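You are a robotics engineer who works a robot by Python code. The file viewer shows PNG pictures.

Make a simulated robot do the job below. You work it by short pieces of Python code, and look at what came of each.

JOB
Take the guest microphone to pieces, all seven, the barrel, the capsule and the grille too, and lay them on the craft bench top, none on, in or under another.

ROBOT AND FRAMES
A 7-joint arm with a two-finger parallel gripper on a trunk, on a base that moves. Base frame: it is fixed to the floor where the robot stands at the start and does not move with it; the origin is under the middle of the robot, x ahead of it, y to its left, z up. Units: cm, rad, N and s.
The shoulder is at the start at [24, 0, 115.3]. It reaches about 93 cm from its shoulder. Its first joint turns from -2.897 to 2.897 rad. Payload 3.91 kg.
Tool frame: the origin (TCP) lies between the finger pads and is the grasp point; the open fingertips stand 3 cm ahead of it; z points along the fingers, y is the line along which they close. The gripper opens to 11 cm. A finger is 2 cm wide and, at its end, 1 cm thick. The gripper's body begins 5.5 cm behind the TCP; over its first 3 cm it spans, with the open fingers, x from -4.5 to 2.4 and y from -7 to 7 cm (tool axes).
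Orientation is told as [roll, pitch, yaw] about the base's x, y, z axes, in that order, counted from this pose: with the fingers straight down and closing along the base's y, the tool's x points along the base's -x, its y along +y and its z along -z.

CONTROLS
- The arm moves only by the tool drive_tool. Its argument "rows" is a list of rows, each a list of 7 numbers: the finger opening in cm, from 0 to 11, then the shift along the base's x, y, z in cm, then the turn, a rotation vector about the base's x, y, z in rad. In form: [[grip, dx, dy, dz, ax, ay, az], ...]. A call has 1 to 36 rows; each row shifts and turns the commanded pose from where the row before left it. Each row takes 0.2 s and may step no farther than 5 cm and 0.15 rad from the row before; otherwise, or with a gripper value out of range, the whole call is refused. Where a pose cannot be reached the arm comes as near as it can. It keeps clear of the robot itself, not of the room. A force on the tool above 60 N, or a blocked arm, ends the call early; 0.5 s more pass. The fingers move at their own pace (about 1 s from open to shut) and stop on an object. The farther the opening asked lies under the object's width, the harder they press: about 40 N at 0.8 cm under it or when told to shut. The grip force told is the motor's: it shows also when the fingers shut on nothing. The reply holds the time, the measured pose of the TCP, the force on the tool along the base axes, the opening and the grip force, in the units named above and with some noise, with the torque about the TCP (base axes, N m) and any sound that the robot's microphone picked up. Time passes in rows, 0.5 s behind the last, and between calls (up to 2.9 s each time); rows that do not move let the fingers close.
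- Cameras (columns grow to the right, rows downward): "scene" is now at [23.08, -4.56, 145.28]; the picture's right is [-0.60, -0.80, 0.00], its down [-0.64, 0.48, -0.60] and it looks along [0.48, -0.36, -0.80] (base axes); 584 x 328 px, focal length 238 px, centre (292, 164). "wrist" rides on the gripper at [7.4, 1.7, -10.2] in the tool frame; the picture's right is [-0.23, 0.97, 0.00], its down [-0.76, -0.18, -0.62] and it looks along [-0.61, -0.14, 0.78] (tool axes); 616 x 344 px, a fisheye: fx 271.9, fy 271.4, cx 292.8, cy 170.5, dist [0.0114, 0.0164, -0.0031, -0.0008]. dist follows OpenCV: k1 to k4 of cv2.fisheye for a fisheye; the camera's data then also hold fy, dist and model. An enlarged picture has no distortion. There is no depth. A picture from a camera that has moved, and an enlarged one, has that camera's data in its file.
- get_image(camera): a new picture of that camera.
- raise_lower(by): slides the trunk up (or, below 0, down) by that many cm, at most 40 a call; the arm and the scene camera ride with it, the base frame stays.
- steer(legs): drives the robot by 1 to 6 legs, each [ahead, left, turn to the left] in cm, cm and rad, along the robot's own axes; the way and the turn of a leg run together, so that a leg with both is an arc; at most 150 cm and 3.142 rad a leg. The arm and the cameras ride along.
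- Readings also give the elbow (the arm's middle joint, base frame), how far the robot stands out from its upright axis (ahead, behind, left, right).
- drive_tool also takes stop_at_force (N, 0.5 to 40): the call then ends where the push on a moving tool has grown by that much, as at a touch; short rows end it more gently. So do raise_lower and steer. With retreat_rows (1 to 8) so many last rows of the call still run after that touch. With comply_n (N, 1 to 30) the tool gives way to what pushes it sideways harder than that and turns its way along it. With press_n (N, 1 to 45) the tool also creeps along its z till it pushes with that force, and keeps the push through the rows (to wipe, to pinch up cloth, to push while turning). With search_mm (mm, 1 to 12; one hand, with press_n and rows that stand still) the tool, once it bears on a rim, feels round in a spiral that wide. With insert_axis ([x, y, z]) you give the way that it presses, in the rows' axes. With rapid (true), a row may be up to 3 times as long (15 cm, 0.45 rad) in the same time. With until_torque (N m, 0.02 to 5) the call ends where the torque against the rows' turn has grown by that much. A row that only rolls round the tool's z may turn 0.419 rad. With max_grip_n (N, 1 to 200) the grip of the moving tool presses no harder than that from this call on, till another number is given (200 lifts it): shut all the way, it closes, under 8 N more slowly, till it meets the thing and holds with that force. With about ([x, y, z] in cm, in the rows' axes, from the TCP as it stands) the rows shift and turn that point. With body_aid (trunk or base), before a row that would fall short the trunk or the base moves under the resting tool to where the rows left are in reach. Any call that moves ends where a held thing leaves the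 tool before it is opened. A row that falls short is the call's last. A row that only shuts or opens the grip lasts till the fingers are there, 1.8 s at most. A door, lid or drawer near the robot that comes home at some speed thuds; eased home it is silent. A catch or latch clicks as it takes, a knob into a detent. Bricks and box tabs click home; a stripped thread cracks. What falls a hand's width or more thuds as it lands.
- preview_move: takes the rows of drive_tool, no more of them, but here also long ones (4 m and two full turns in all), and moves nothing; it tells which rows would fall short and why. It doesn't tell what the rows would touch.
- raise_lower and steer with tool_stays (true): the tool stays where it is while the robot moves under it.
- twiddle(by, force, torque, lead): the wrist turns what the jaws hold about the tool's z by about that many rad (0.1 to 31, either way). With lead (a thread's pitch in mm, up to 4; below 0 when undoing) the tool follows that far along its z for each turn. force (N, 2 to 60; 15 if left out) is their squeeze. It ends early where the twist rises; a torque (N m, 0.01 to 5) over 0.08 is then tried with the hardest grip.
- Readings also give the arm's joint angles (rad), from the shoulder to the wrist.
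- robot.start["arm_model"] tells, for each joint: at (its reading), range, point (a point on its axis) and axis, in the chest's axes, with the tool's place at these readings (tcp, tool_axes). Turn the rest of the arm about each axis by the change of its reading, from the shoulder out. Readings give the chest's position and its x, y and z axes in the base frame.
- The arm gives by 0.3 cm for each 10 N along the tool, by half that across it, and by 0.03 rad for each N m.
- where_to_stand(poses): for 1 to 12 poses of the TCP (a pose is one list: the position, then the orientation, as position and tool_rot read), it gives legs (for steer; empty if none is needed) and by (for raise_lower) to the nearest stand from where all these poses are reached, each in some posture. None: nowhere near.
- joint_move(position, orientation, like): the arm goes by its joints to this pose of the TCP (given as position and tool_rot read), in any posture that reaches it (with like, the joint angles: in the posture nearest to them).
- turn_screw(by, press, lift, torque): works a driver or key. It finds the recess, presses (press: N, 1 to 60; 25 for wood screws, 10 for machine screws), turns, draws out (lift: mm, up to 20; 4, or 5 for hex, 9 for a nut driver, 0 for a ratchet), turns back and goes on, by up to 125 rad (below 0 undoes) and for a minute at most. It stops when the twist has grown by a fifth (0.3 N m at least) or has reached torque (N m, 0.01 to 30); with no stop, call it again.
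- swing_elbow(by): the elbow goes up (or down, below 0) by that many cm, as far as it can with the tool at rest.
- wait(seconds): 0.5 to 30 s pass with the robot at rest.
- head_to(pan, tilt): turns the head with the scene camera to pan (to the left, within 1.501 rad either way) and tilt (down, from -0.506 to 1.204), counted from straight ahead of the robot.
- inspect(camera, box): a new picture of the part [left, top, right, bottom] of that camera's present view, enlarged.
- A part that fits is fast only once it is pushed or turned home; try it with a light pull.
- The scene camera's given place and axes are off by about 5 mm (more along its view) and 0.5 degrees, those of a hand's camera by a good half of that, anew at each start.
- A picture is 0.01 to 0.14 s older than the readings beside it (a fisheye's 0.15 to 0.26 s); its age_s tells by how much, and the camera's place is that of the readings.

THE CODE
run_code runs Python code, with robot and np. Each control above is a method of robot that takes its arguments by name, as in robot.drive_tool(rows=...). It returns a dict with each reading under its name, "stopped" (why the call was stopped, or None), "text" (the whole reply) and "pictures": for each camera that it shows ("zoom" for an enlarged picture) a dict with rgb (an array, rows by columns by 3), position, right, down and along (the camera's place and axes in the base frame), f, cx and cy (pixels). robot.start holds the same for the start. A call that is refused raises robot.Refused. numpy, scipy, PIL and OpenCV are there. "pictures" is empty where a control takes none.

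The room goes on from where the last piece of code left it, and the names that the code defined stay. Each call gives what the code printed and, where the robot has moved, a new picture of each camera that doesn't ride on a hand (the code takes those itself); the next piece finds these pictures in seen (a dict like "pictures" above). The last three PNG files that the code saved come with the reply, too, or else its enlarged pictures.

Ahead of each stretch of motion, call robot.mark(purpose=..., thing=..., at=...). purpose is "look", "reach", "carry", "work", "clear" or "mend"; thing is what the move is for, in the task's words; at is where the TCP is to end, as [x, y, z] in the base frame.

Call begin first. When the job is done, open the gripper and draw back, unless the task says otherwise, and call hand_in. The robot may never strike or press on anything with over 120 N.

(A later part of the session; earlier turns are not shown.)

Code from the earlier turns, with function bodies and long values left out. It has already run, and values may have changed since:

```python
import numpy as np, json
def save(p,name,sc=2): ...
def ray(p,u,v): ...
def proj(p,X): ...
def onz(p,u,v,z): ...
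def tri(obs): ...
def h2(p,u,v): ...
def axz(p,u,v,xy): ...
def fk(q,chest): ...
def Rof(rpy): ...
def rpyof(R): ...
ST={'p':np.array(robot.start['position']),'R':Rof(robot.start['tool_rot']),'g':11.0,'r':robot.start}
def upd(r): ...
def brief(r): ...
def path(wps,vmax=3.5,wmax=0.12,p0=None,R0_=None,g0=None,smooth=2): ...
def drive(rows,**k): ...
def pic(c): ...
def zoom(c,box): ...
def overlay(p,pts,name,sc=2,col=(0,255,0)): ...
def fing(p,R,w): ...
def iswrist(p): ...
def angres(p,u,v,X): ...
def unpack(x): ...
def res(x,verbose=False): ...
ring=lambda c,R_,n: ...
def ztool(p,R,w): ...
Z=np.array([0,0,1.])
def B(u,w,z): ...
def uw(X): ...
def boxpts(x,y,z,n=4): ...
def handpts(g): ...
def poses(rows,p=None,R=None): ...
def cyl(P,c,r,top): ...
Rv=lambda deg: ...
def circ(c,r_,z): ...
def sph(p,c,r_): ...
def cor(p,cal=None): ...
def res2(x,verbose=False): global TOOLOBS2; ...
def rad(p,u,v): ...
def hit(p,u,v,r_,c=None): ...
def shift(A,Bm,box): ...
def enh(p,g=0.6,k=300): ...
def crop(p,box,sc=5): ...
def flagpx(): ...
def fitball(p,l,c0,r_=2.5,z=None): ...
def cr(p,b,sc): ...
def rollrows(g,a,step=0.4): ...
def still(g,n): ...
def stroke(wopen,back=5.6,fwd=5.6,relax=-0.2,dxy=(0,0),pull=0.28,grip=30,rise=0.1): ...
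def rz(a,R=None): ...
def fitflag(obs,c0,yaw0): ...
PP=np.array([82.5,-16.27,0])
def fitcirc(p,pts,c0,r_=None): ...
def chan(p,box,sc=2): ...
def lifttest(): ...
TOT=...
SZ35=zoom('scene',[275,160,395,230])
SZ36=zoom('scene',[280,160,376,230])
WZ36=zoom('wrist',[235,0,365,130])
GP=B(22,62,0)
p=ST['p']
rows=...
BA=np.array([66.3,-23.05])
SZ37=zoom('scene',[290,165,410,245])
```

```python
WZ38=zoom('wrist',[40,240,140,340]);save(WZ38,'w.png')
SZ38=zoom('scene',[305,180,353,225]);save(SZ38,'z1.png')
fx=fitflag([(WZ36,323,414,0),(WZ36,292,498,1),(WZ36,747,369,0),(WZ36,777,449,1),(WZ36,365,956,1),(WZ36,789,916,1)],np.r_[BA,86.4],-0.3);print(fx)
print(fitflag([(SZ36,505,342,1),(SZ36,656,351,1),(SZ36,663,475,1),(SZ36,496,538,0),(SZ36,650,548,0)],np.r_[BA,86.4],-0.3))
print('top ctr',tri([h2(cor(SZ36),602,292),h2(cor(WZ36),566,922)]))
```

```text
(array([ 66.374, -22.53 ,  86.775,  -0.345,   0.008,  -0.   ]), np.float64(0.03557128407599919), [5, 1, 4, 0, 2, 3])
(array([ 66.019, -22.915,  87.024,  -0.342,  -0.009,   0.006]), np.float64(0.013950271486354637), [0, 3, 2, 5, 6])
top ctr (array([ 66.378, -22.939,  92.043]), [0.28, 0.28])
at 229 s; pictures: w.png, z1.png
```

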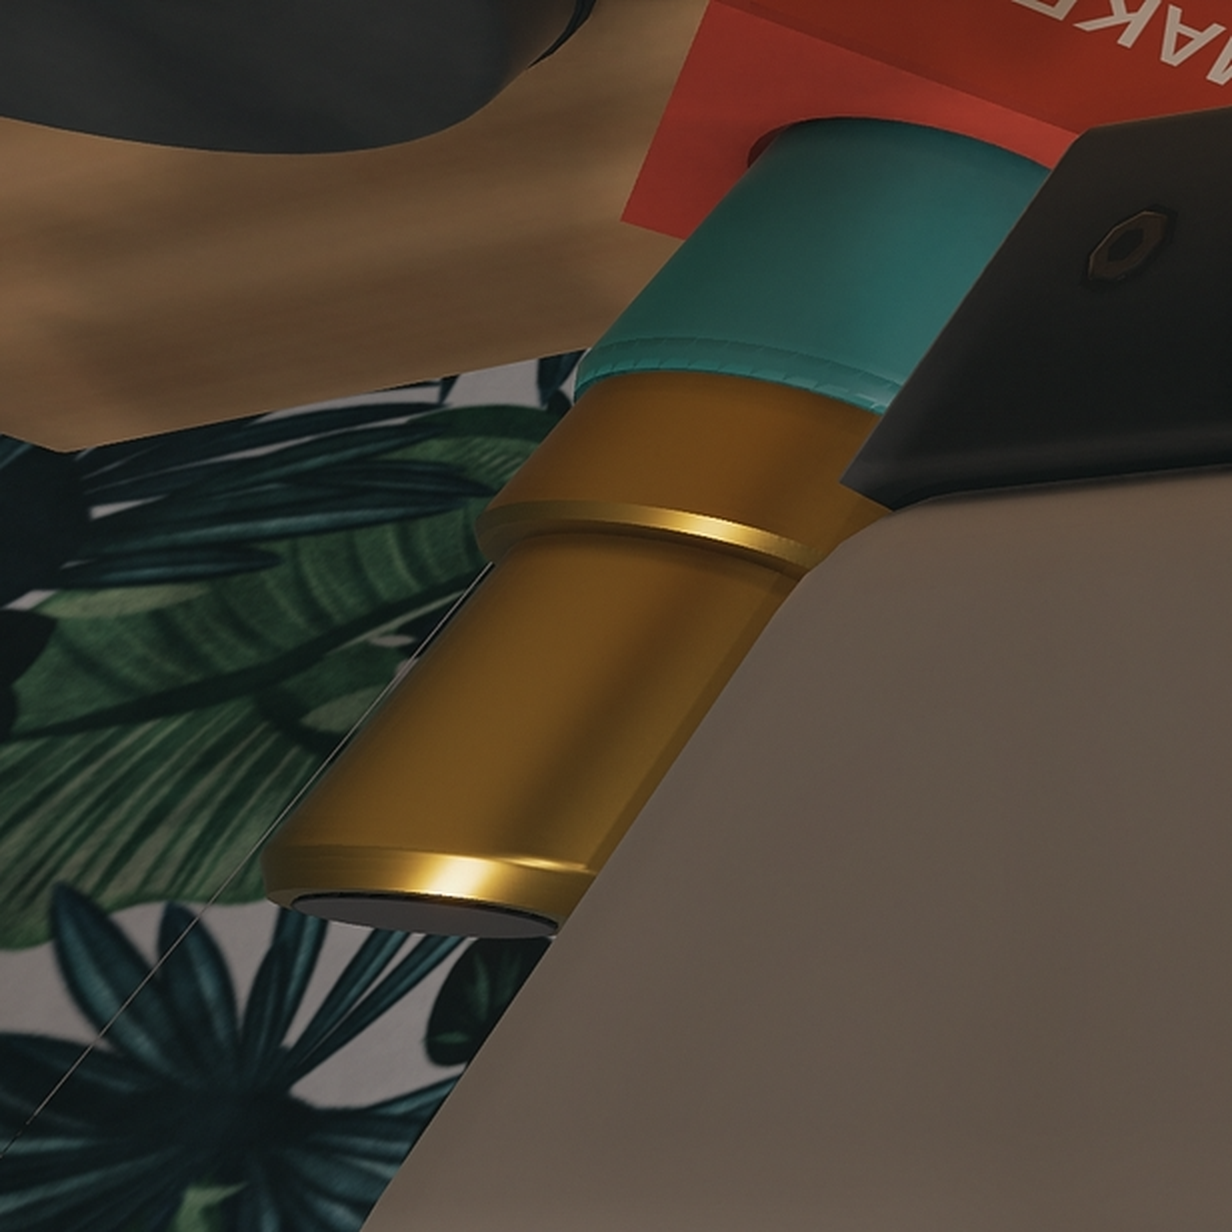

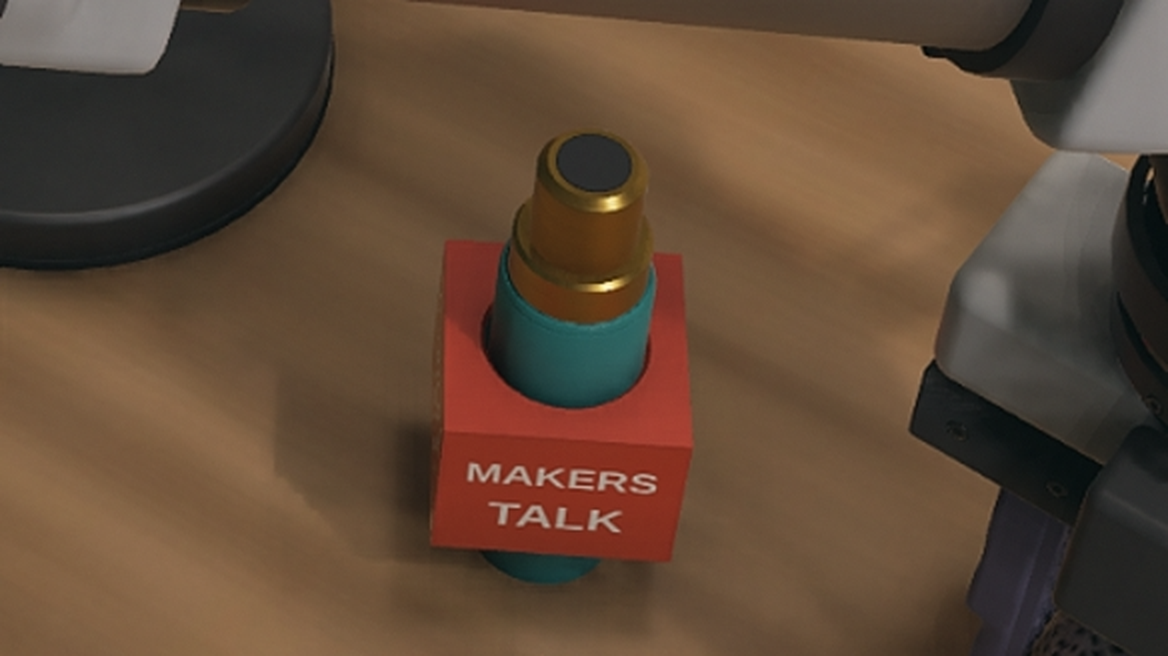

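```python
robot.mark(purpose="clear",thing="grille",at=list(ST['p']+6*Z))
r=drive([[6.4,0,0,0,0,0,0],[6.4,0,0,0,0,0,0]])
BA=np.array([66.35,-22.85]);p=ST['p']
robot.mark(purpose="reach",thing="capsule",at=[BA[0],BA[1],93.2])
Rc=Rof([0,0,1.226])
rows=path([(p+5.5*Z,None,6.4),(p+[1,1,12.5],Rof([0,0,1.9]),6),(np.r_[BA-[2.5,2.5],99.5],Rof([0,0,1.4]),4.8),(np.r_[BA,97.5],Rc,4.2)],vmax=2.8,wmax=0.14)
print(len(rows),min(cyl(handpts(6)@R_.T+p_,BA,1.5,92.1) for p_,R_ in poses(rows)))
r=drive(rows+still(4.2,2))
WZ39=zoom('wrist',[245,45,355,155]);save(WZ39,'w.png');SZ39=zoom('scene',[290,160,410,245]);save(SZ39,'z1.png')
```

```text
t 230.3 pos [57.27, -32.39, 84.1] rot [0.0, -0.018, 2.203] F [-0.3, -0.1, 0.4] T [0.01, 0.01, 0.0] w 6.4 ff 0.1 
 q [-0.166, 1.574, 1.792, 1.906, 1.628, 1.374, -0.806] elbow [60.11, 2.39, 112.08] stopped None
  >> mean force: [0.06, 0.23, 0.12]
  >> joints allow a turn about the tool's z of: [3.665, -2.269]
12 2.8301943396169595
t 233.8 pos [66.34, -22.94, 97.32] rot [0.0, 0.007, 1.223] F [-0.7, -0.9, 0.2] T [0.01, 0.01, -0.02] w 4.2 ff 0.0 
 q [-0.449, 1.688, 1.531, 1.873, 1.443, 1.567, 0.492] elbow [57.64, 12.39, 117.39] stopped None
  >> mean force: [0.2, 0.01, -0.03]
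  >> joints allow a turn about the tool's z of: [2.443, -3.665]
at 234 s; pictures: scene, w.png, z1.png
```

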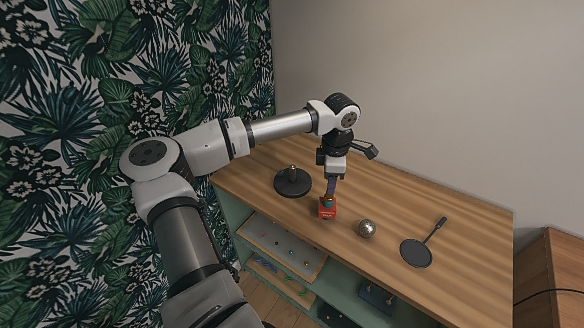

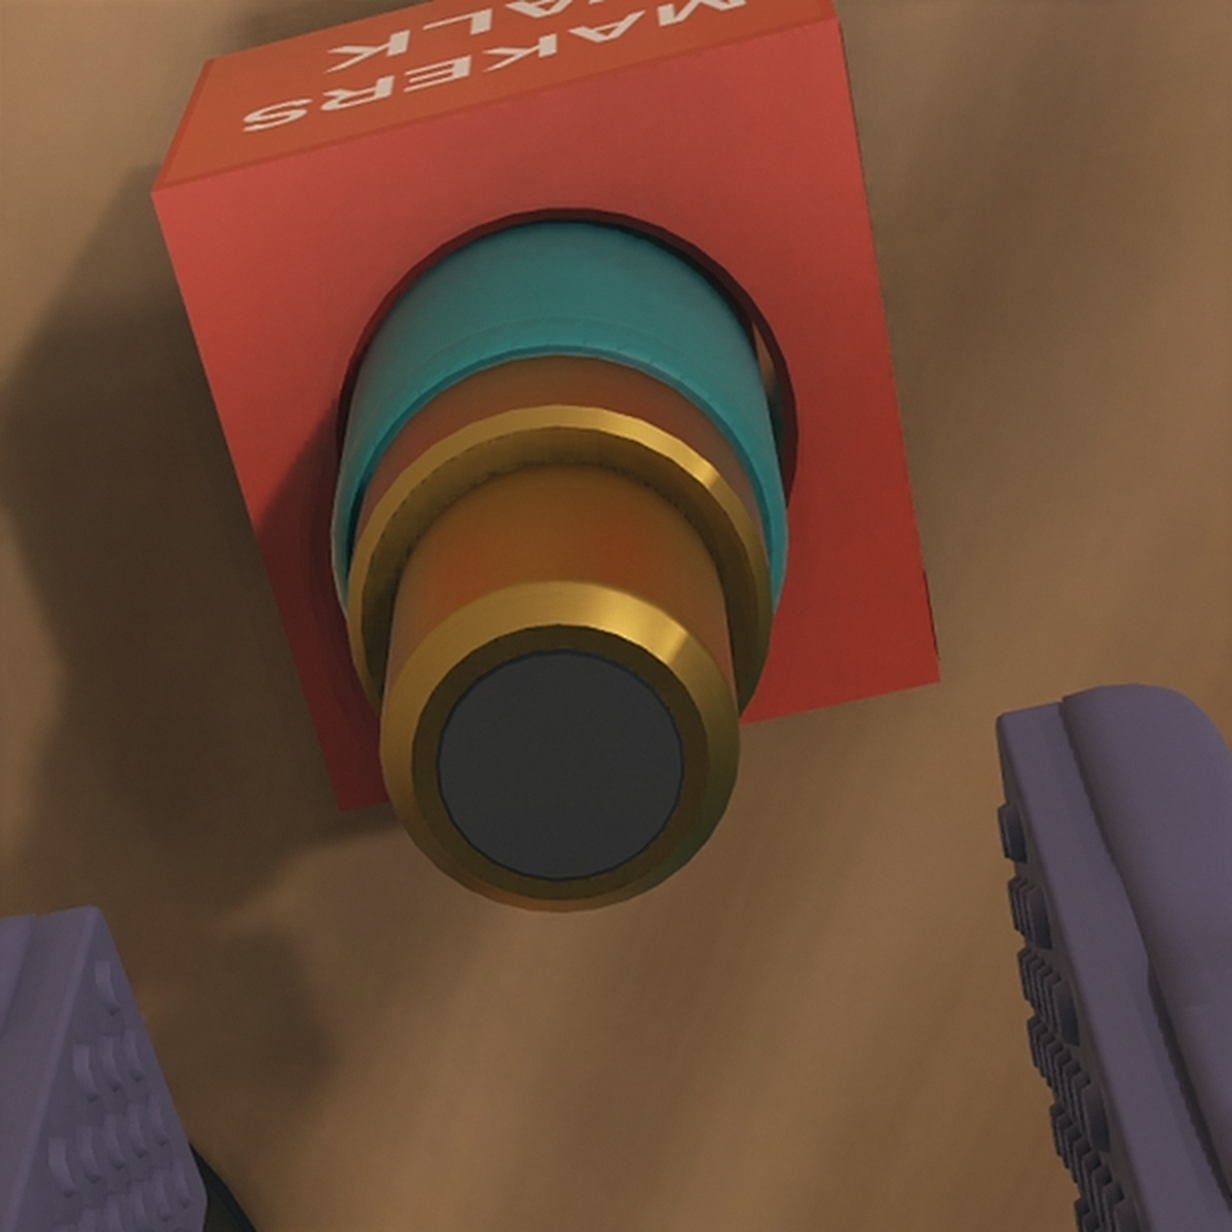

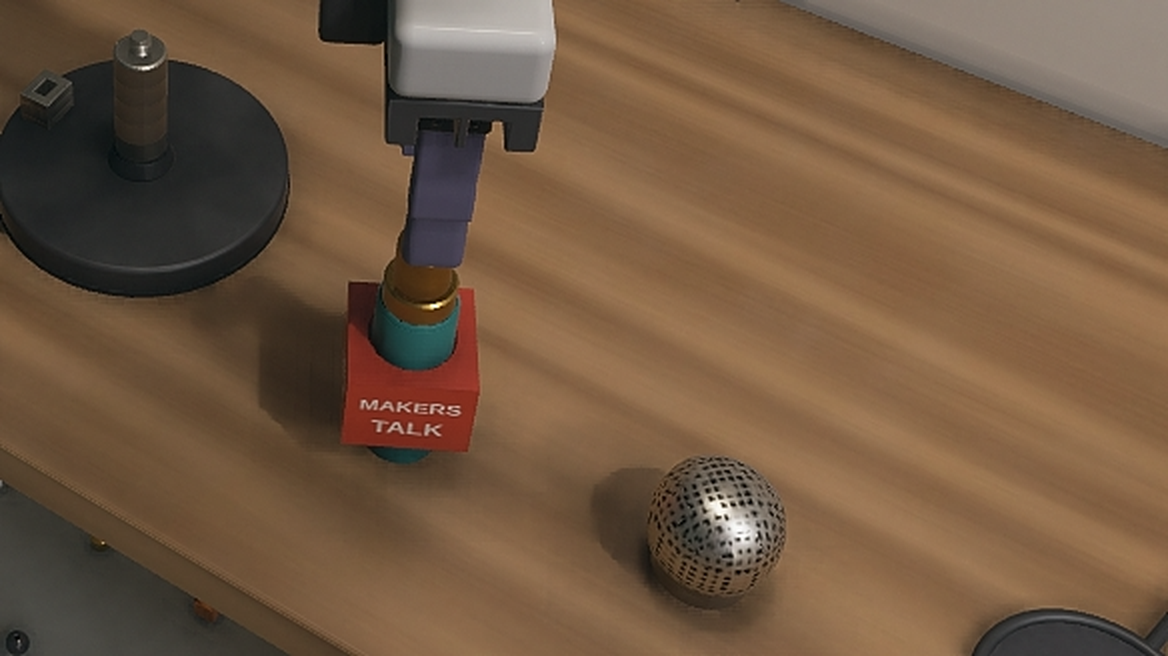

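```python
fx=fitflag([(WZ39,208,60,0),(WZ39,152,192,1),(WZ39,836,17,1),(WZ39,940,680,1),(WZ39,340,810,1)],np.r_[BA,86.5],-0.34);print(fx)
print(tri([h2(cor(WZ39),561,765),h2(cor(SZ38),594,162)]),tri([h2(cor(WZ39),561,765),h2(cor(WZ38),425,917)]))
for z in(91.9,92.1,92.3):print(onz(*h2(cor(WZ39),561,765),z))
print(fitcirc(WZ39,[(381,750,91.9),(561,581,91.9),(740,745,91.9),(561,912,91.9),(430,630,91.9),(690,630,91.9)],BA))
print(fitcirc(WZ39,[(348,610,89.9),(560,405,89.9),(774,600,89.9),(420,458,89.9),(708,463,89.9)],BA))
print(fitcirc(WZ39,[(333,545,88.8),(560,325,88.8),(787,545,88.8)],BA))
```

```text
(array([ 66.092, -23.317,  86.836,  -0.343,  -0.003,   0.007]), np.float64(0.019231080562520653), [7, 3, 2, 1, 0])
(array([ 66.279, -23.19 ,  92.116]), [0.11, 0.11]) (array([ 66.208, -23.375,  92.333]), [0.08, 0.08])
[ 66.236 -23.179  91.9  ]
[ 66.185 -23.258  92.1  ]
[ 66.135 -23.337  92.3  ]
(array([ 66.196, -23.251,   1.094]), np.float64(0.012003375053465382))
(array([ 66.179, -23.266,   1.423]), np.float64(0.0050595960940917895))
(array([ 66.181, -23.273,   1.588]), np.float64(8.191225475684405e-13))
at 234 s; pictures: none, as the robot has not moved
```

```python
BA=np.array([66.19,-23.25])
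rows=path([(np.r_[BA,93.45],Rc,3.2)],vmax=1.6)
r=drive(rows+still(0,3),max_grip_n=30)
robot.mark(purpose="work",thing="capsule",at=[BA[0],BA[1],94.0])
r=drive([[0,0,0,0.2,0,0,0]]*3+still(0,4))
WZ40=zoom('wrist',[235,65,365,195]);save(WZ40,'w.png');SZ40=zoom('scene',[300,175,360,230]);save(SZ40,'z1.png')
```

```text
t 236.6 pos [66.22, -23.16, 93.68] rot [0.004, -0.002, 1.224] F [0.3, 0.8, -0.2] T [-0.05, 0.02, -0.02] w 2.05 ff 26.8 
 q [-0.435, 1.649, 1.599, 1.88, 1.504, 1.525, 0.478] elbow [58.33, 11.76, 115.59] stopped None
  >> mean force: [0.35, -0.03, 0.76]
  >> joints allow a turn about the tool's z of: [2.443, -3.491]
t 238.1 pos [66.01, -23.17, 94.06] rot [0.004, -0.002, 1.224] F [-0.3, 0.2, -1.4] T [-0.01, 0.0, -0.03] w 2.05 ff 27.0 
 q [-0.436, 1.655, 1.592, 1.883, 1.496, 1.531, 0.476] elbow [57.93, 11.64, 115.57] stopped None
  >> mean force: [0.02, -0.04, -2.54]
  >> joints allow a turn about the tool's z of: [2.443, -3.491]
at 238 s; pictures: scene, w.png, z1.png
```

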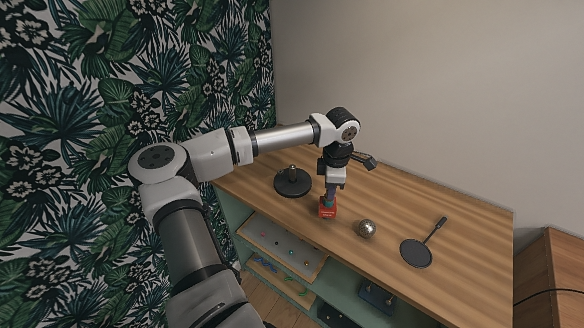

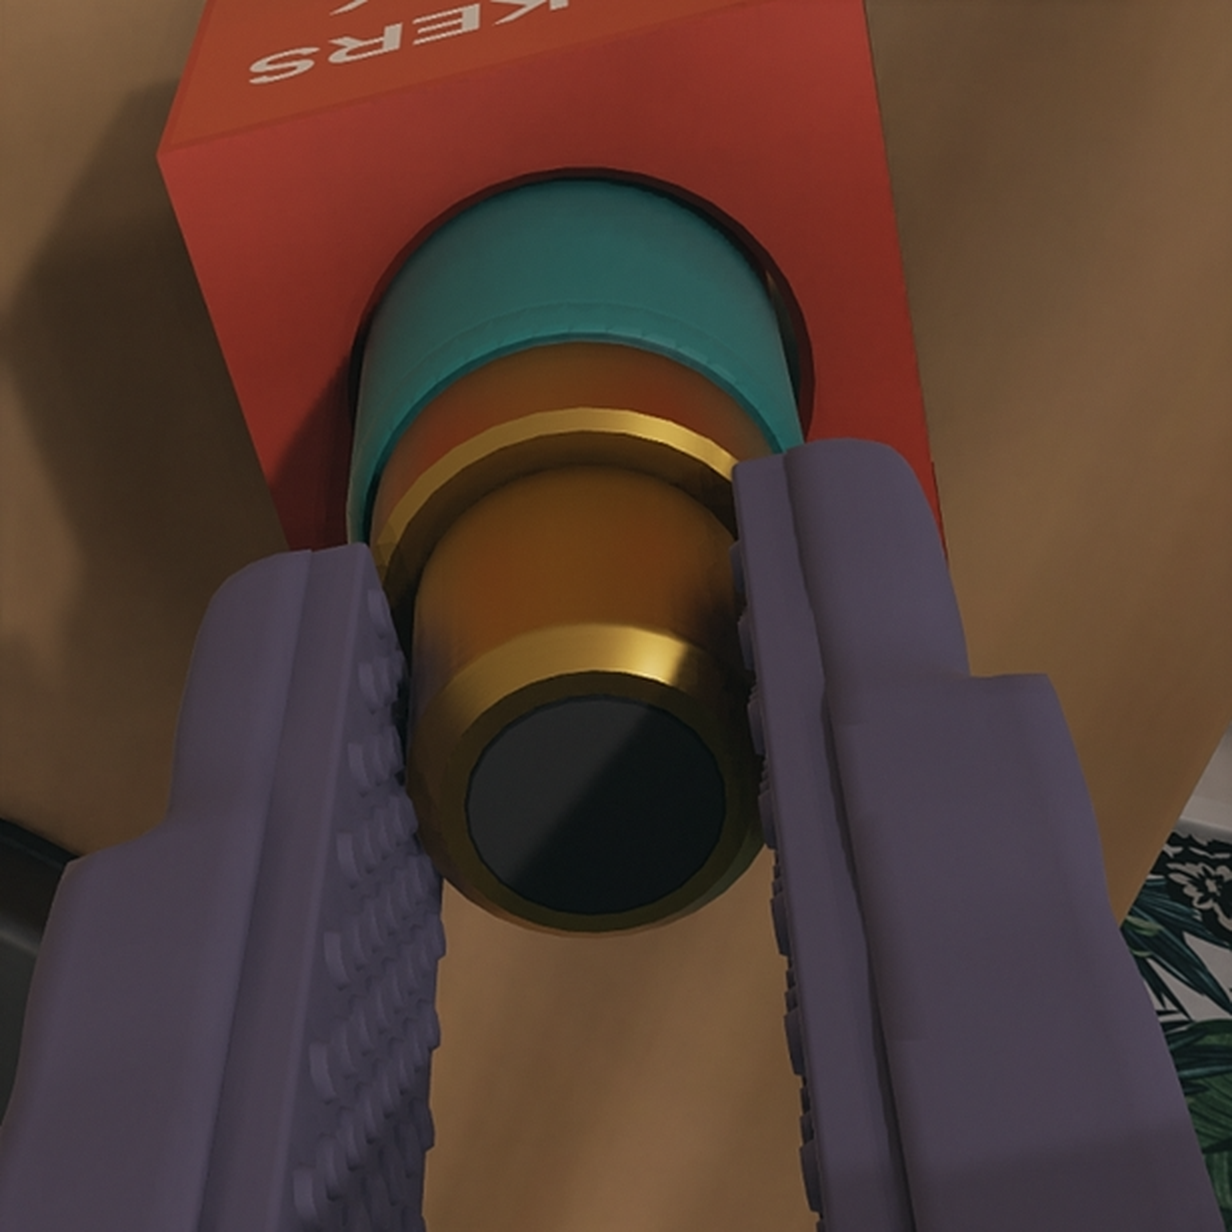

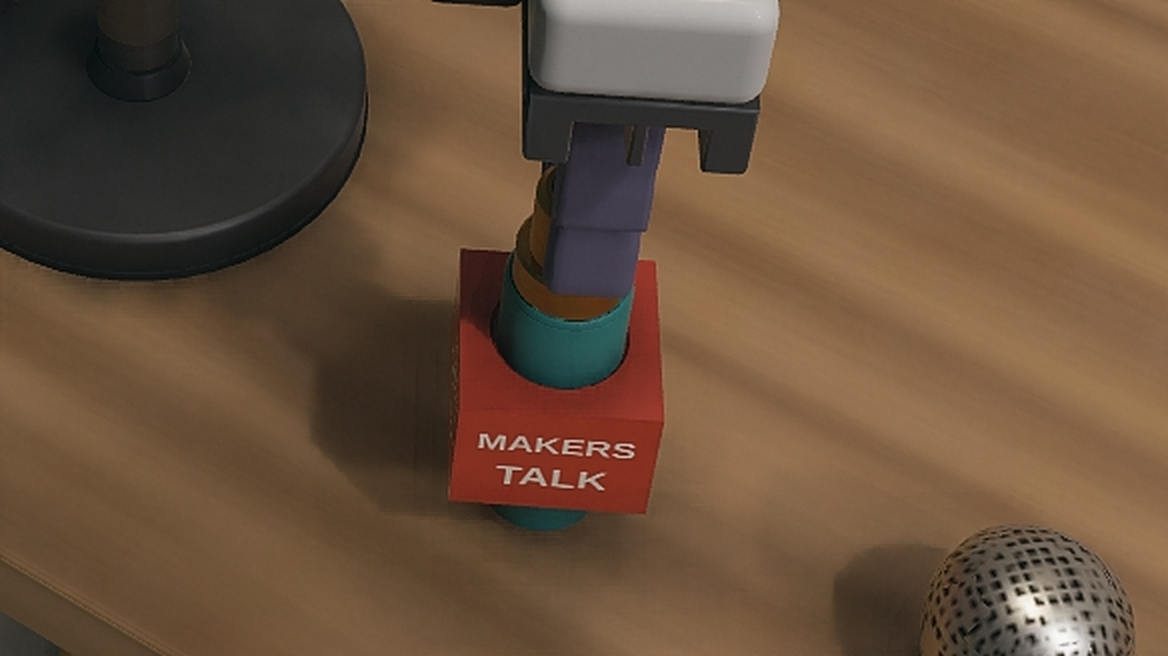

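```python
A=PP-4.5*np.array([np.cos(1.43),np.sin(1.43),0]);p=ST['p']
robot.mark(purpose="carry",thing="barrel with capsule",at=[A[0],A[1],95.6])
rows=path([(p+[0.5,0,2.6],None,0),(np.array([76,-22.3,97.2]),None,0),(A+96.6*Z,None,0)],vmax=2.2)
r=drive(rows,max_grip_n=200)
r=drive([[0,0,0,-0.25,0,0,0]]*8,stop_at_force=5)
SZ41=zoom('scene',[255,135,351,200]);save(SZ41,'z1.png');save(pic('wrist'),'w.png')
```

```text
t 240.8 pos [81.8, -20.78, 96.55] rot [0.0, -0.002, 1.223] F [-0.8, 0.7, -2.1] T [0.0, 0.02, -0.01] w 2.03 ff 39.2 
 q [-0.305, 1.665, 1.597, 1.299, 1.477, 1.571, 0.929] elbow [59.19, 7.3, 116.93] stopped None
  >> joints allow a turn about the tool's z of: [1.92, -4.189]
t 242.8 pos [81.93, -20.8, 95.46] rot [0.0, -0.002, 1.223] F [-0.1, 0.1, 0.2] T [-0.02, 0.02, 0.02] w 2.03 ff 38.6 
 q [-0.305, 1.649, 1.609, 1.302, 1.489, 1.555, 0.927] elbow [59.31, 7.12, 116.04] stopped stopped in row 8: the force on the tool changed by as much as was asked; the commanded pose now lies on the row's line, as far along as the tool got
  >> joints allow a turn about the tool's z of: [1.92, -4.189]
  >> stopped in row 8: the force on the tool changed by as much as was asked; the commanded pose now lies on the row's line, as far along as the tool got
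at 243 s; pictures: scene, z1.png, w.png
```

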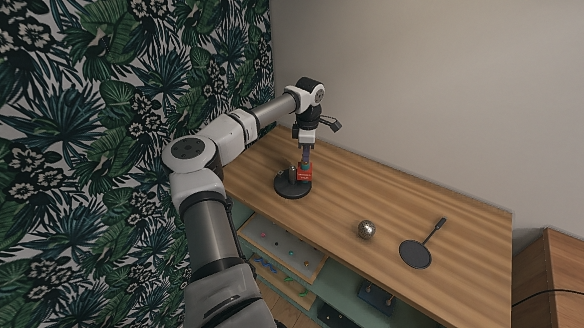

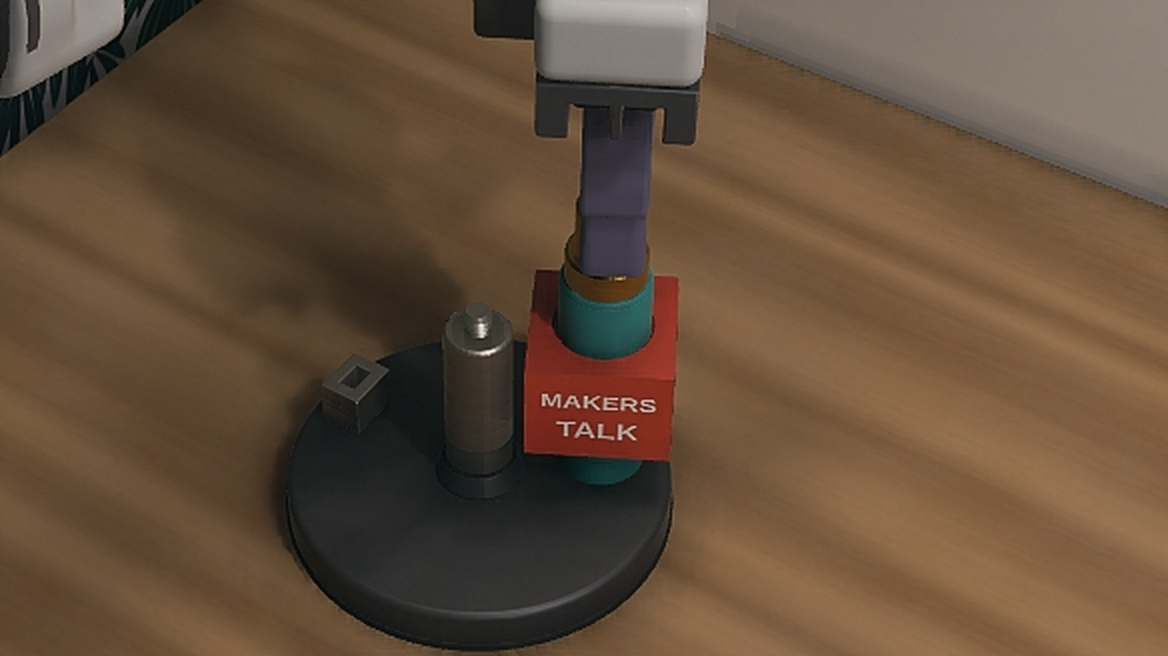

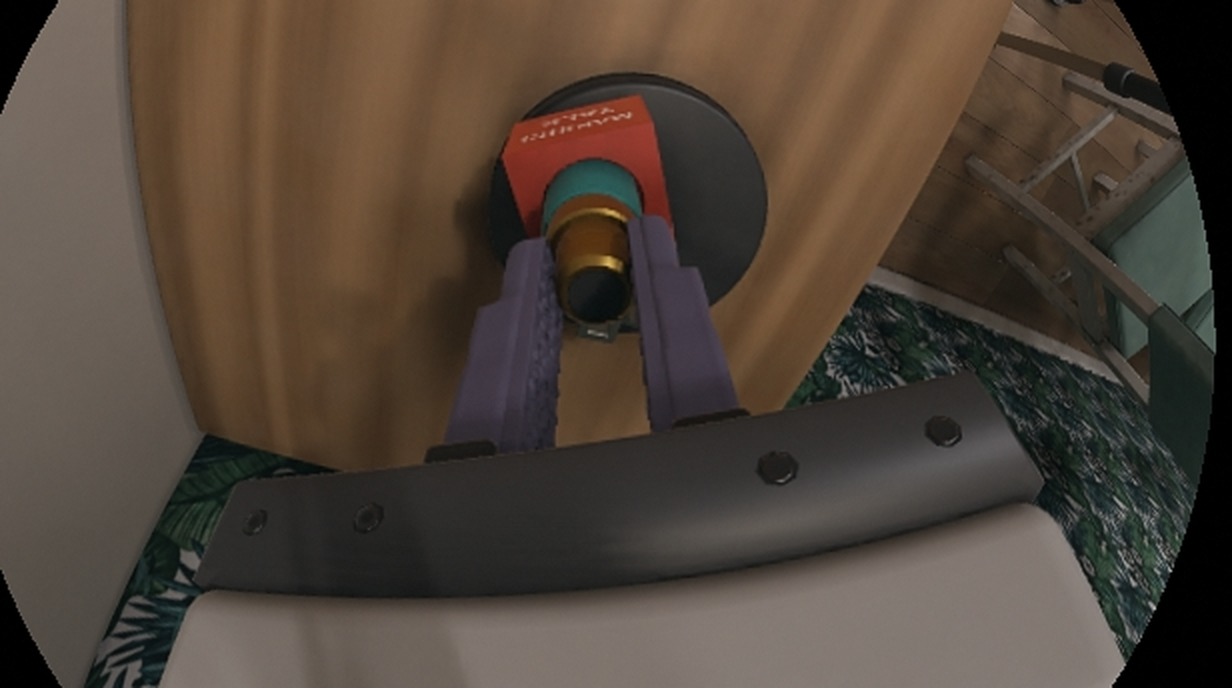

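```python
robot.mark(purpose="work",thing="capsule",at=list(ST['p']))
r=drive(still(0,8),press_n=45)
f=r['contact_force'][2];dz=float(np.clip((52-f)/22,0,0.7));print(dz)
r=drive([[0,0,0,-dz/3,0,0,0]]*3+still(0,1)+[[0,0,0,0,0,0,0.05]]*8+still(0,1),until_torque=0.7)
SZ42=zoom('scene',[255,135,351,200]);save(SZ42,'z1.png');save(pic('wrist'),'w.png')
```

```text
t 244.7 pos [82.13, -20.84, 94.74] rot [-0.013, -0.004, 1.223] F [1.6, -1.7, 41.3] T [0.16, 0.11, 0.02] w 2.03 ff 39.3 
 q [-0.302, 1.637, 1.62, 1.295, 1.503, 1.536, 0.929] elbow [59.33, 7.53, 115.68] stopped None
  >> mean force: [2.08, -0.84, 28.25]
  >> joints allow a turn about the tool's z of: [1.92, -3.84]
0.4863636363636365
t 247.5 pos [81.95, -20.61, 94.65] rot [-0.007, -0.006, 1.615] F [-0.5, 4.8, 51.4] T [0.35, 0.3, -0.29] w 2.03 ff 39.2 
 q [-0.3, 1.642, 1.628, 1.29, 1.492, 1.539, 0.541] elbow [59.5, 7.2, 115.94] stopped None
  >> joints allow a turn about the tool's z of: [2.443, -3.491]
at 247 s; pictures: scene, z1.png, w.png
```

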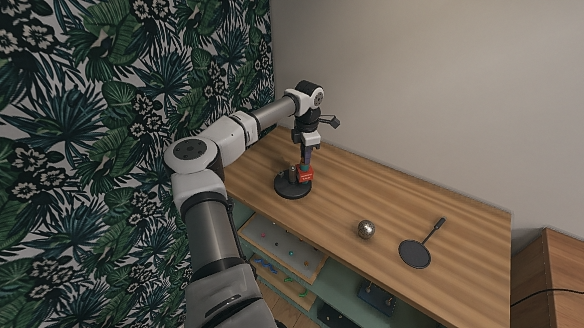

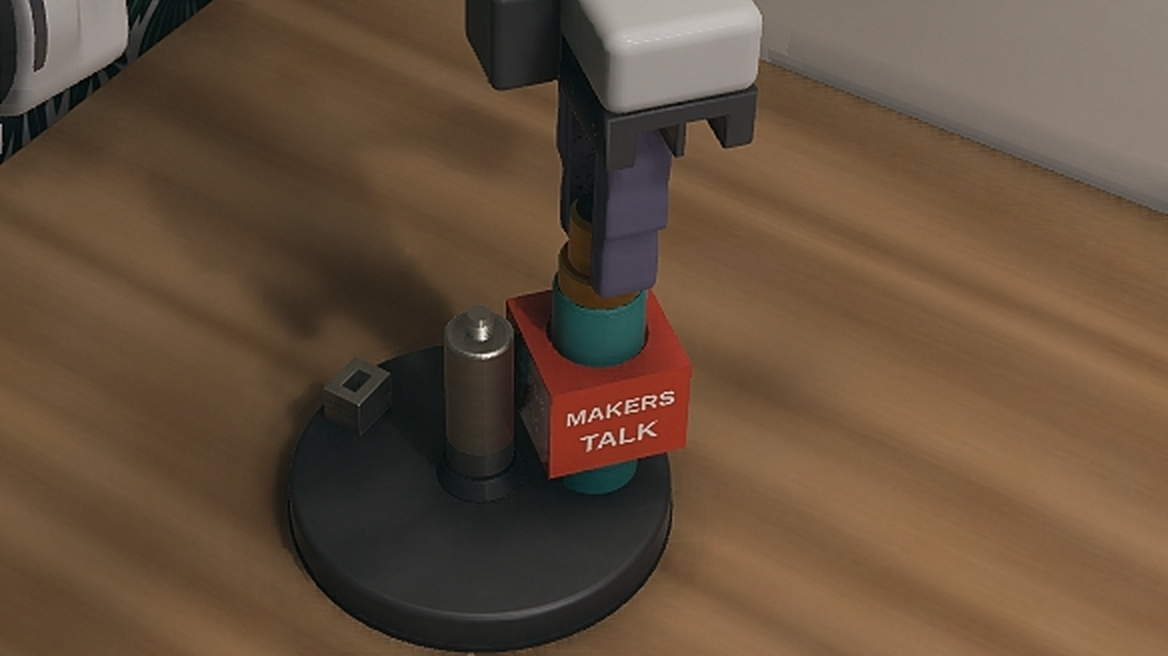

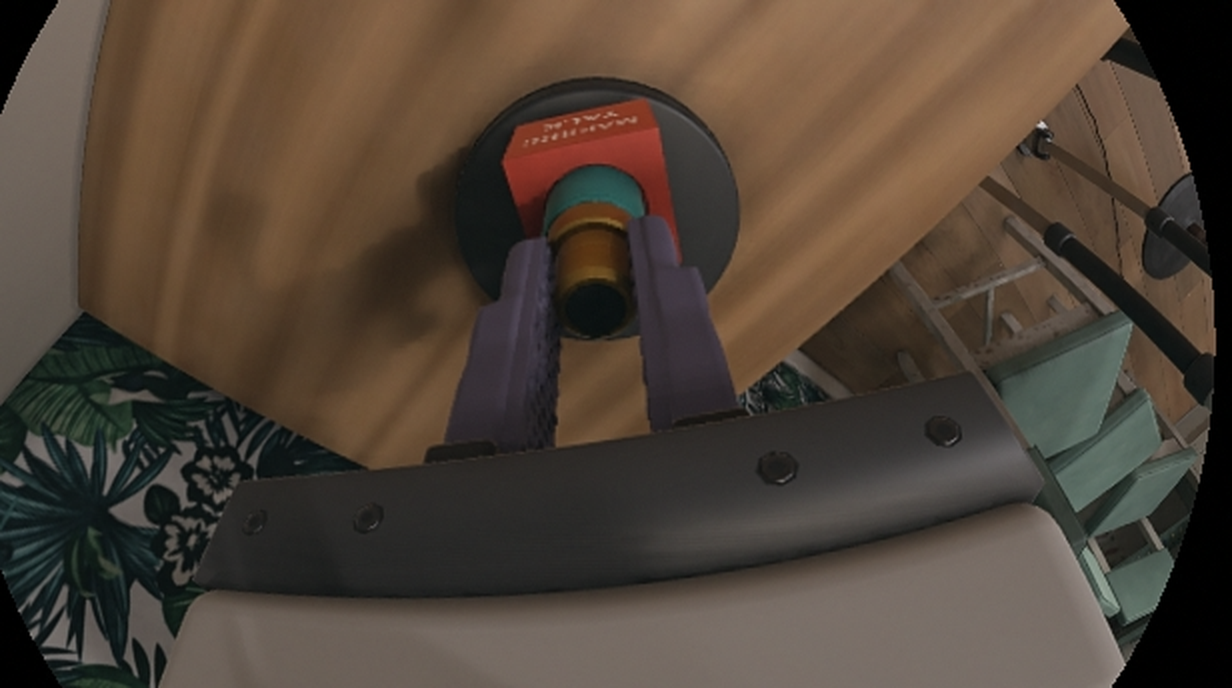

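```python
r=drive([[0,0,0.07,-0.08,0,0,0],[0,0,0.07,-0.08,0,0,0]]+still(0,3))
f=r['mean force'][2];dz=float(np.clip((56-f)/25,-0.05,0.15));print(dz)
r=drive([[0,0,0,-dz,0,0,0]]+[[0,0,0,0,0,0,0.06]]*6+still(0,1),until_torque=0.7)
SZ43=zoom('scene',[255,135,351,200]);save(SZ43,'z1.png');save(pic('wrist'),'w.png')
```

```text
t 248.5 pos [81.96, -20.58, 94.65] rot [-0.008, -0.002, 1.62] F [0.1, 3.1, 52.0] T [0.29, 0.35, -0.09] w 2.03 ff 39.9 
 q [-0.304, 1.641, 1.627, 1.292, 1.491, 1.538, 0.536] elbow [59.42, 7.53, 115.83] stopped None
  >> mean force: [0.26, 2.61, 51.7]
  >> joints allow a turn about the tool's z of: [2.443, -3.491]
0.15
t 250.3 pos [81.79, -20.51, 94.95] rot [-0.008, 0.0, 1.973] F [-1.9, 4.9, 53.3] T [0.3, 0.45, -0.34] w 2.03 ff 39.5 
 q [-0.302, 1.646, 1.635, 1.295, 1.484, 1.534, 0.182] elbow [59.2, 7.19, 116.01] stopped None
  >> joints allow a turn about the tool's z of: [2.793, -3.142]
at 250 s; pictures: scene, z1.png, w.png
```

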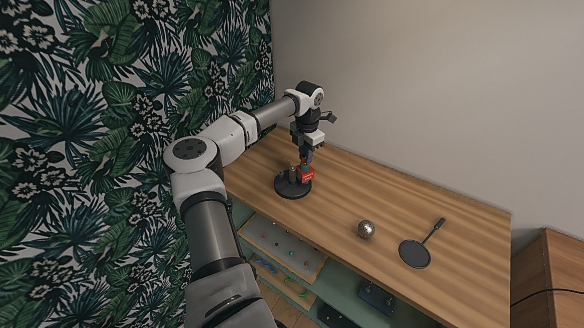

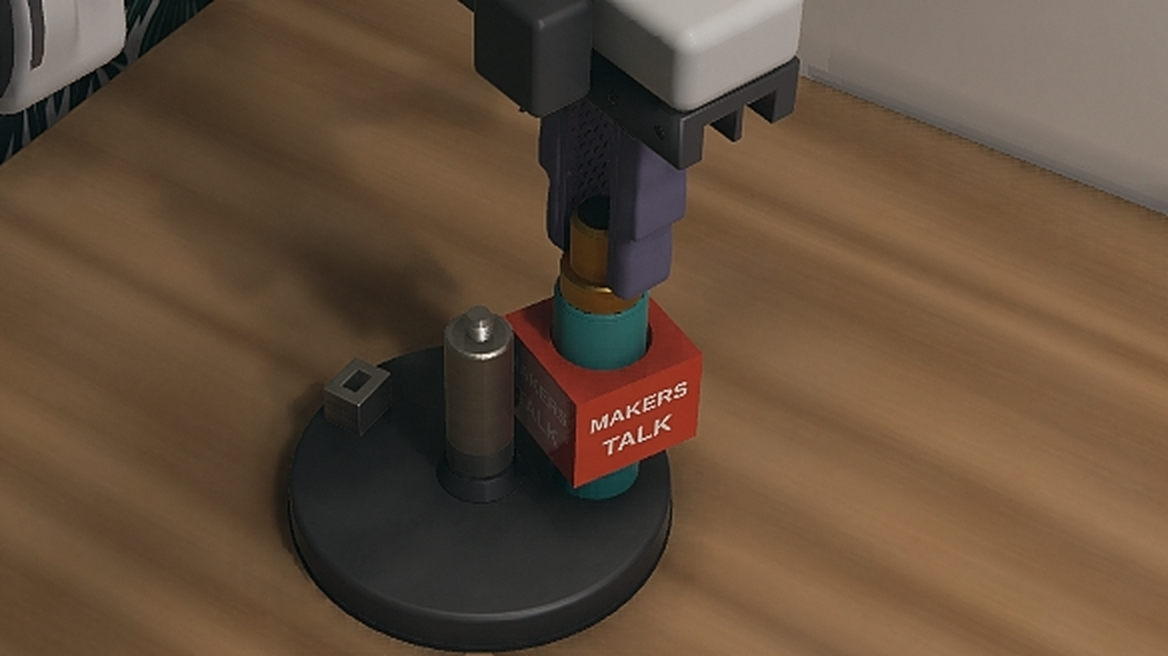

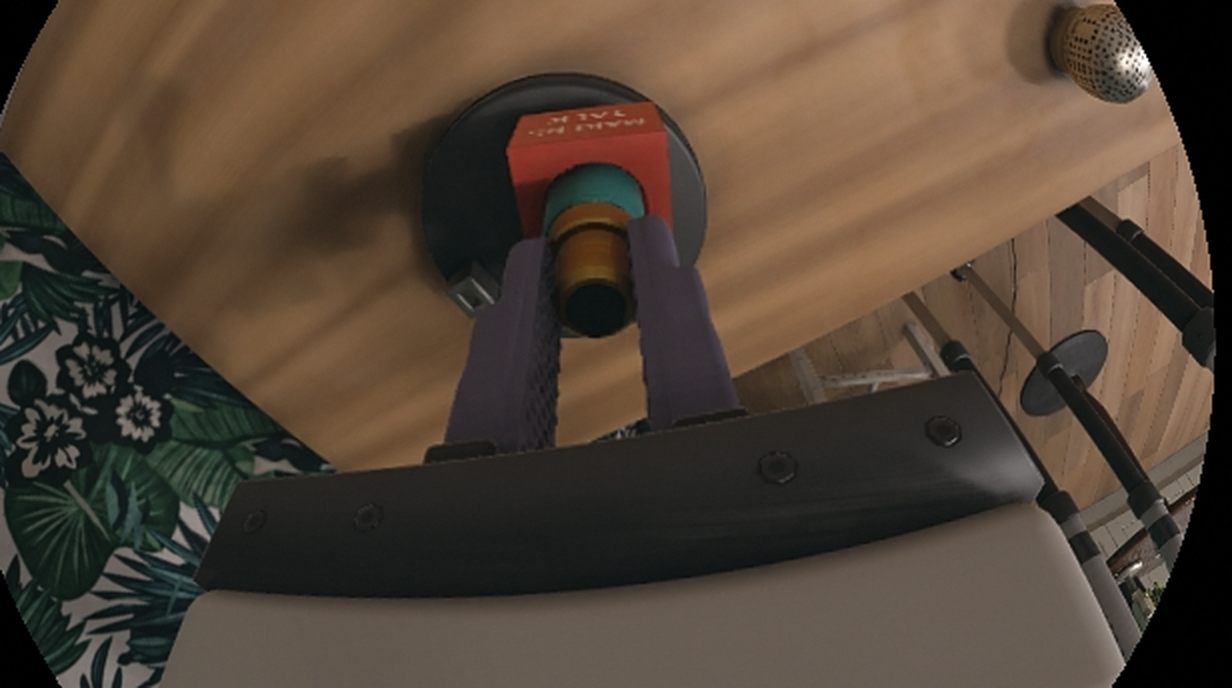

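```python
r=drive([[0,-0.04,0.08,-0.12,0,0,0.03]]+[[0,0,0,0,0,0,0.07]]*5+still(0,1),until_torque=0.7)
SZ44=zoom('scene',[265,155,335,200]);save(SZ44,'z1.png');WZ44=zoom('wrist',[255,70,345,160]);save(WZ44,'w.png')
```

```text
t 251.9 pos [81.65, -20.58, 94.73] rot [-0.002, -0.002, 2.352] F [-5.4, 2.9, 57.3] T [0.27, 0.34, -0.34] w 2.03 ff 38.8 
 q [-0.302, 1.651, 1.642, 1.292, 1.471, 1.531, -0.195] elbow [59.42, 7.22, 116.02] stopped None
  >> joints allow a turn about the tool's z of: [3.142, -2.793]
at 252 s; pictures: scene, z1.png, w.png
```

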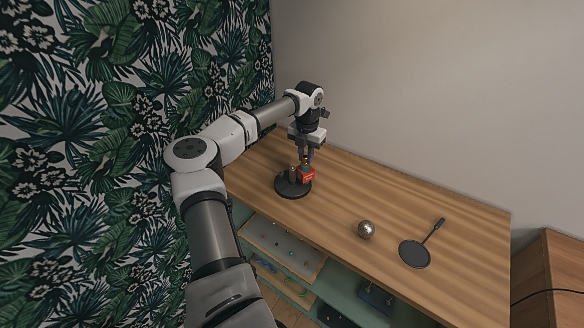

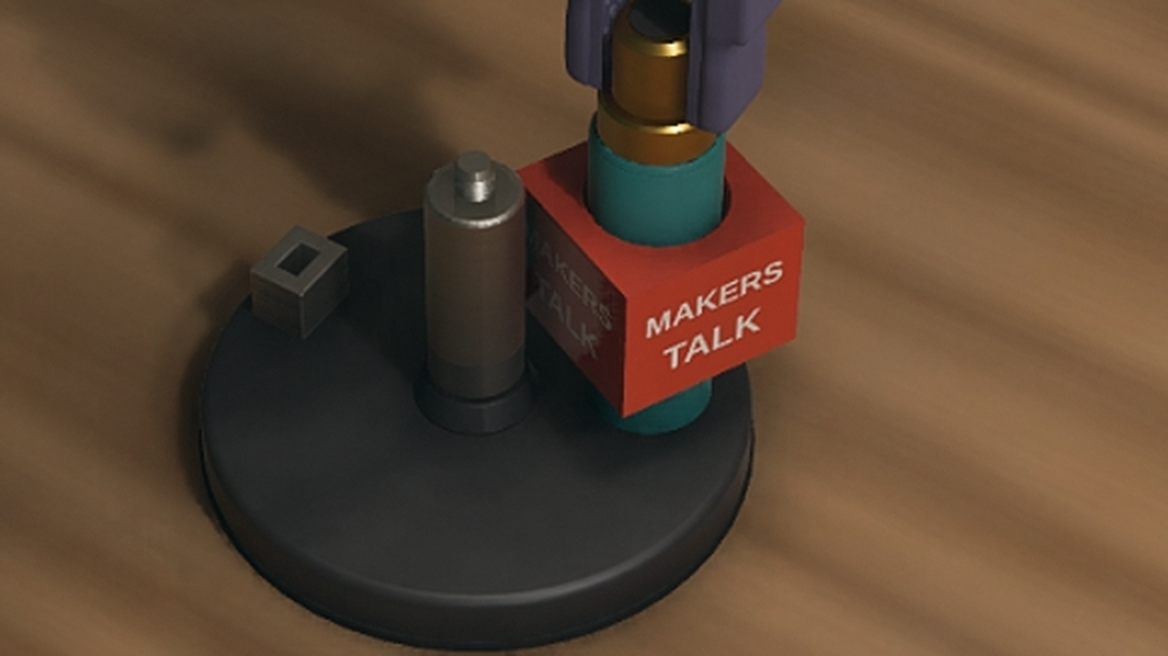

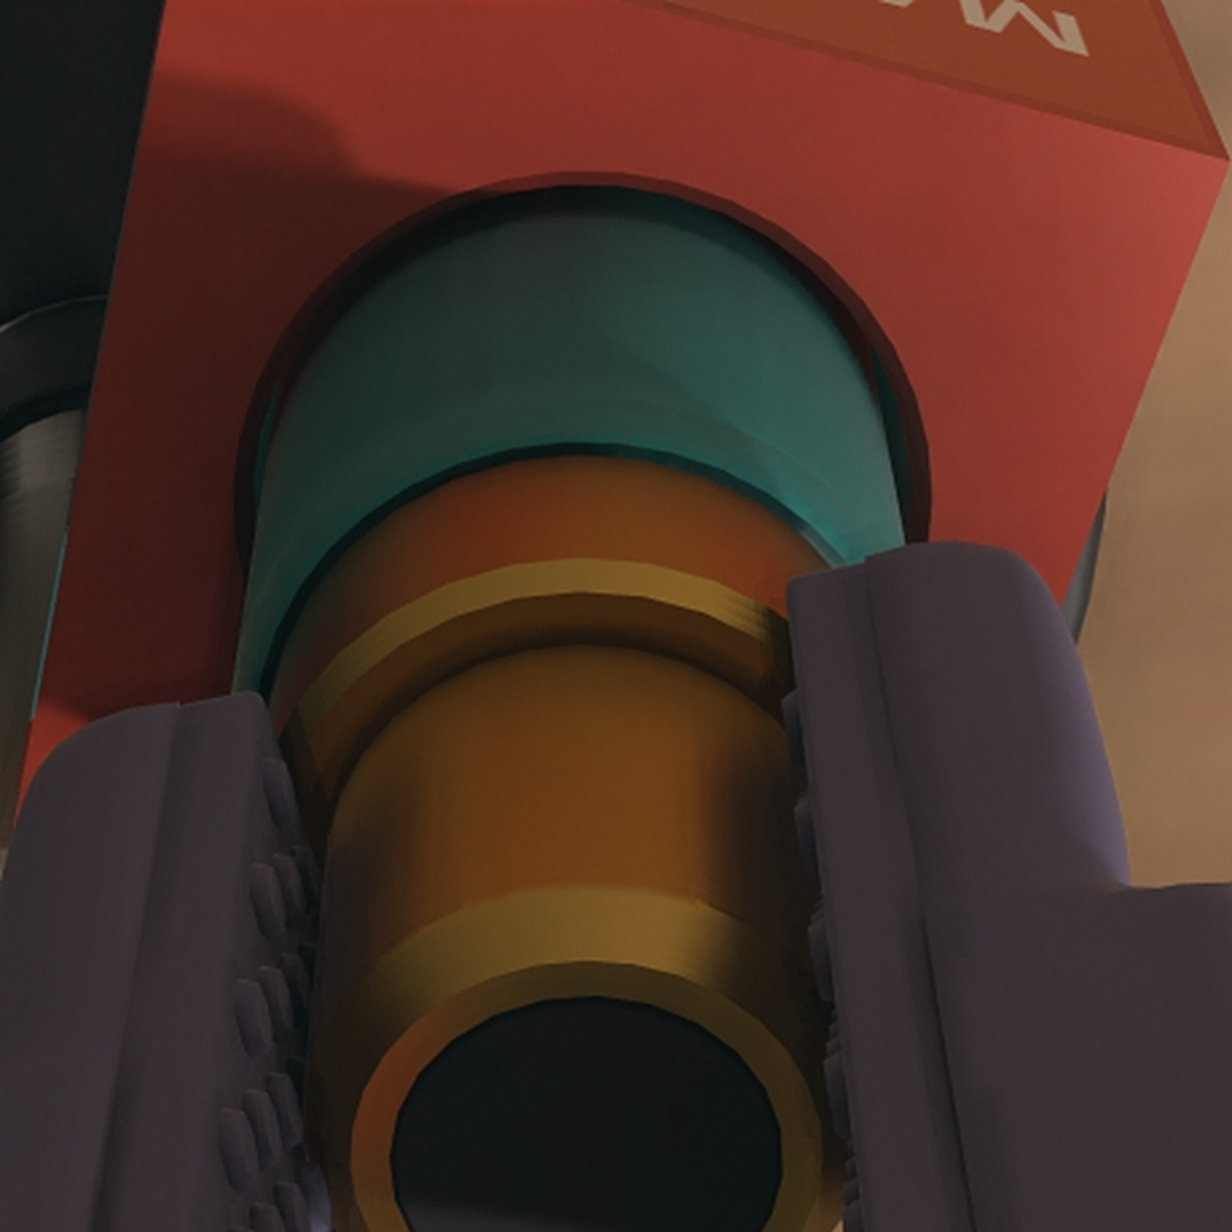

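```python
robot.mark(purpose="carry",thing="barrel with capsule",at=[PP[0],PP[1],102.0])
r=drive([[0,0,0,0.6,0,0,0]]*3+[[0,0,-0.1,0.8,0,0,0],[0,0,-0.25,1.2,0,0,0]]+[[0,0,-0.1,1.6,0,0,0.03]]+[[0,0,0,1.3,0,0,0.14]]*4+rollrows(0,1.75,0.35)+still(0,2))
WZ45=zoom('wrist',[215,0,385,170]);save(WZ45,'w.png');SZ45=zoom('scene',[255,125,351,195]);save(SZ45,'z1.png')
```

```text
t 255.3 pos [81.95, -20.99, 102.2] rot [0.004, -0.007, -1.581] F [-0.6, -1.1, 0.1] T [-0.01, 0.02, -0.02] w 2.03 ff 39.2 
 q [-0.291, 1.831, 1.679, 1.269, 1.292, 1.541, -2.519] elbow [58.35, 6.57, 122.28] stopped None
  >> mean force: [0.1, -0.02, -0.31]
  >> joints allow a turn about the tool's z of: [5.411, -0.524]
  >> heard: pop
at 255 s; pictures: scene, w.png, z1.png
```

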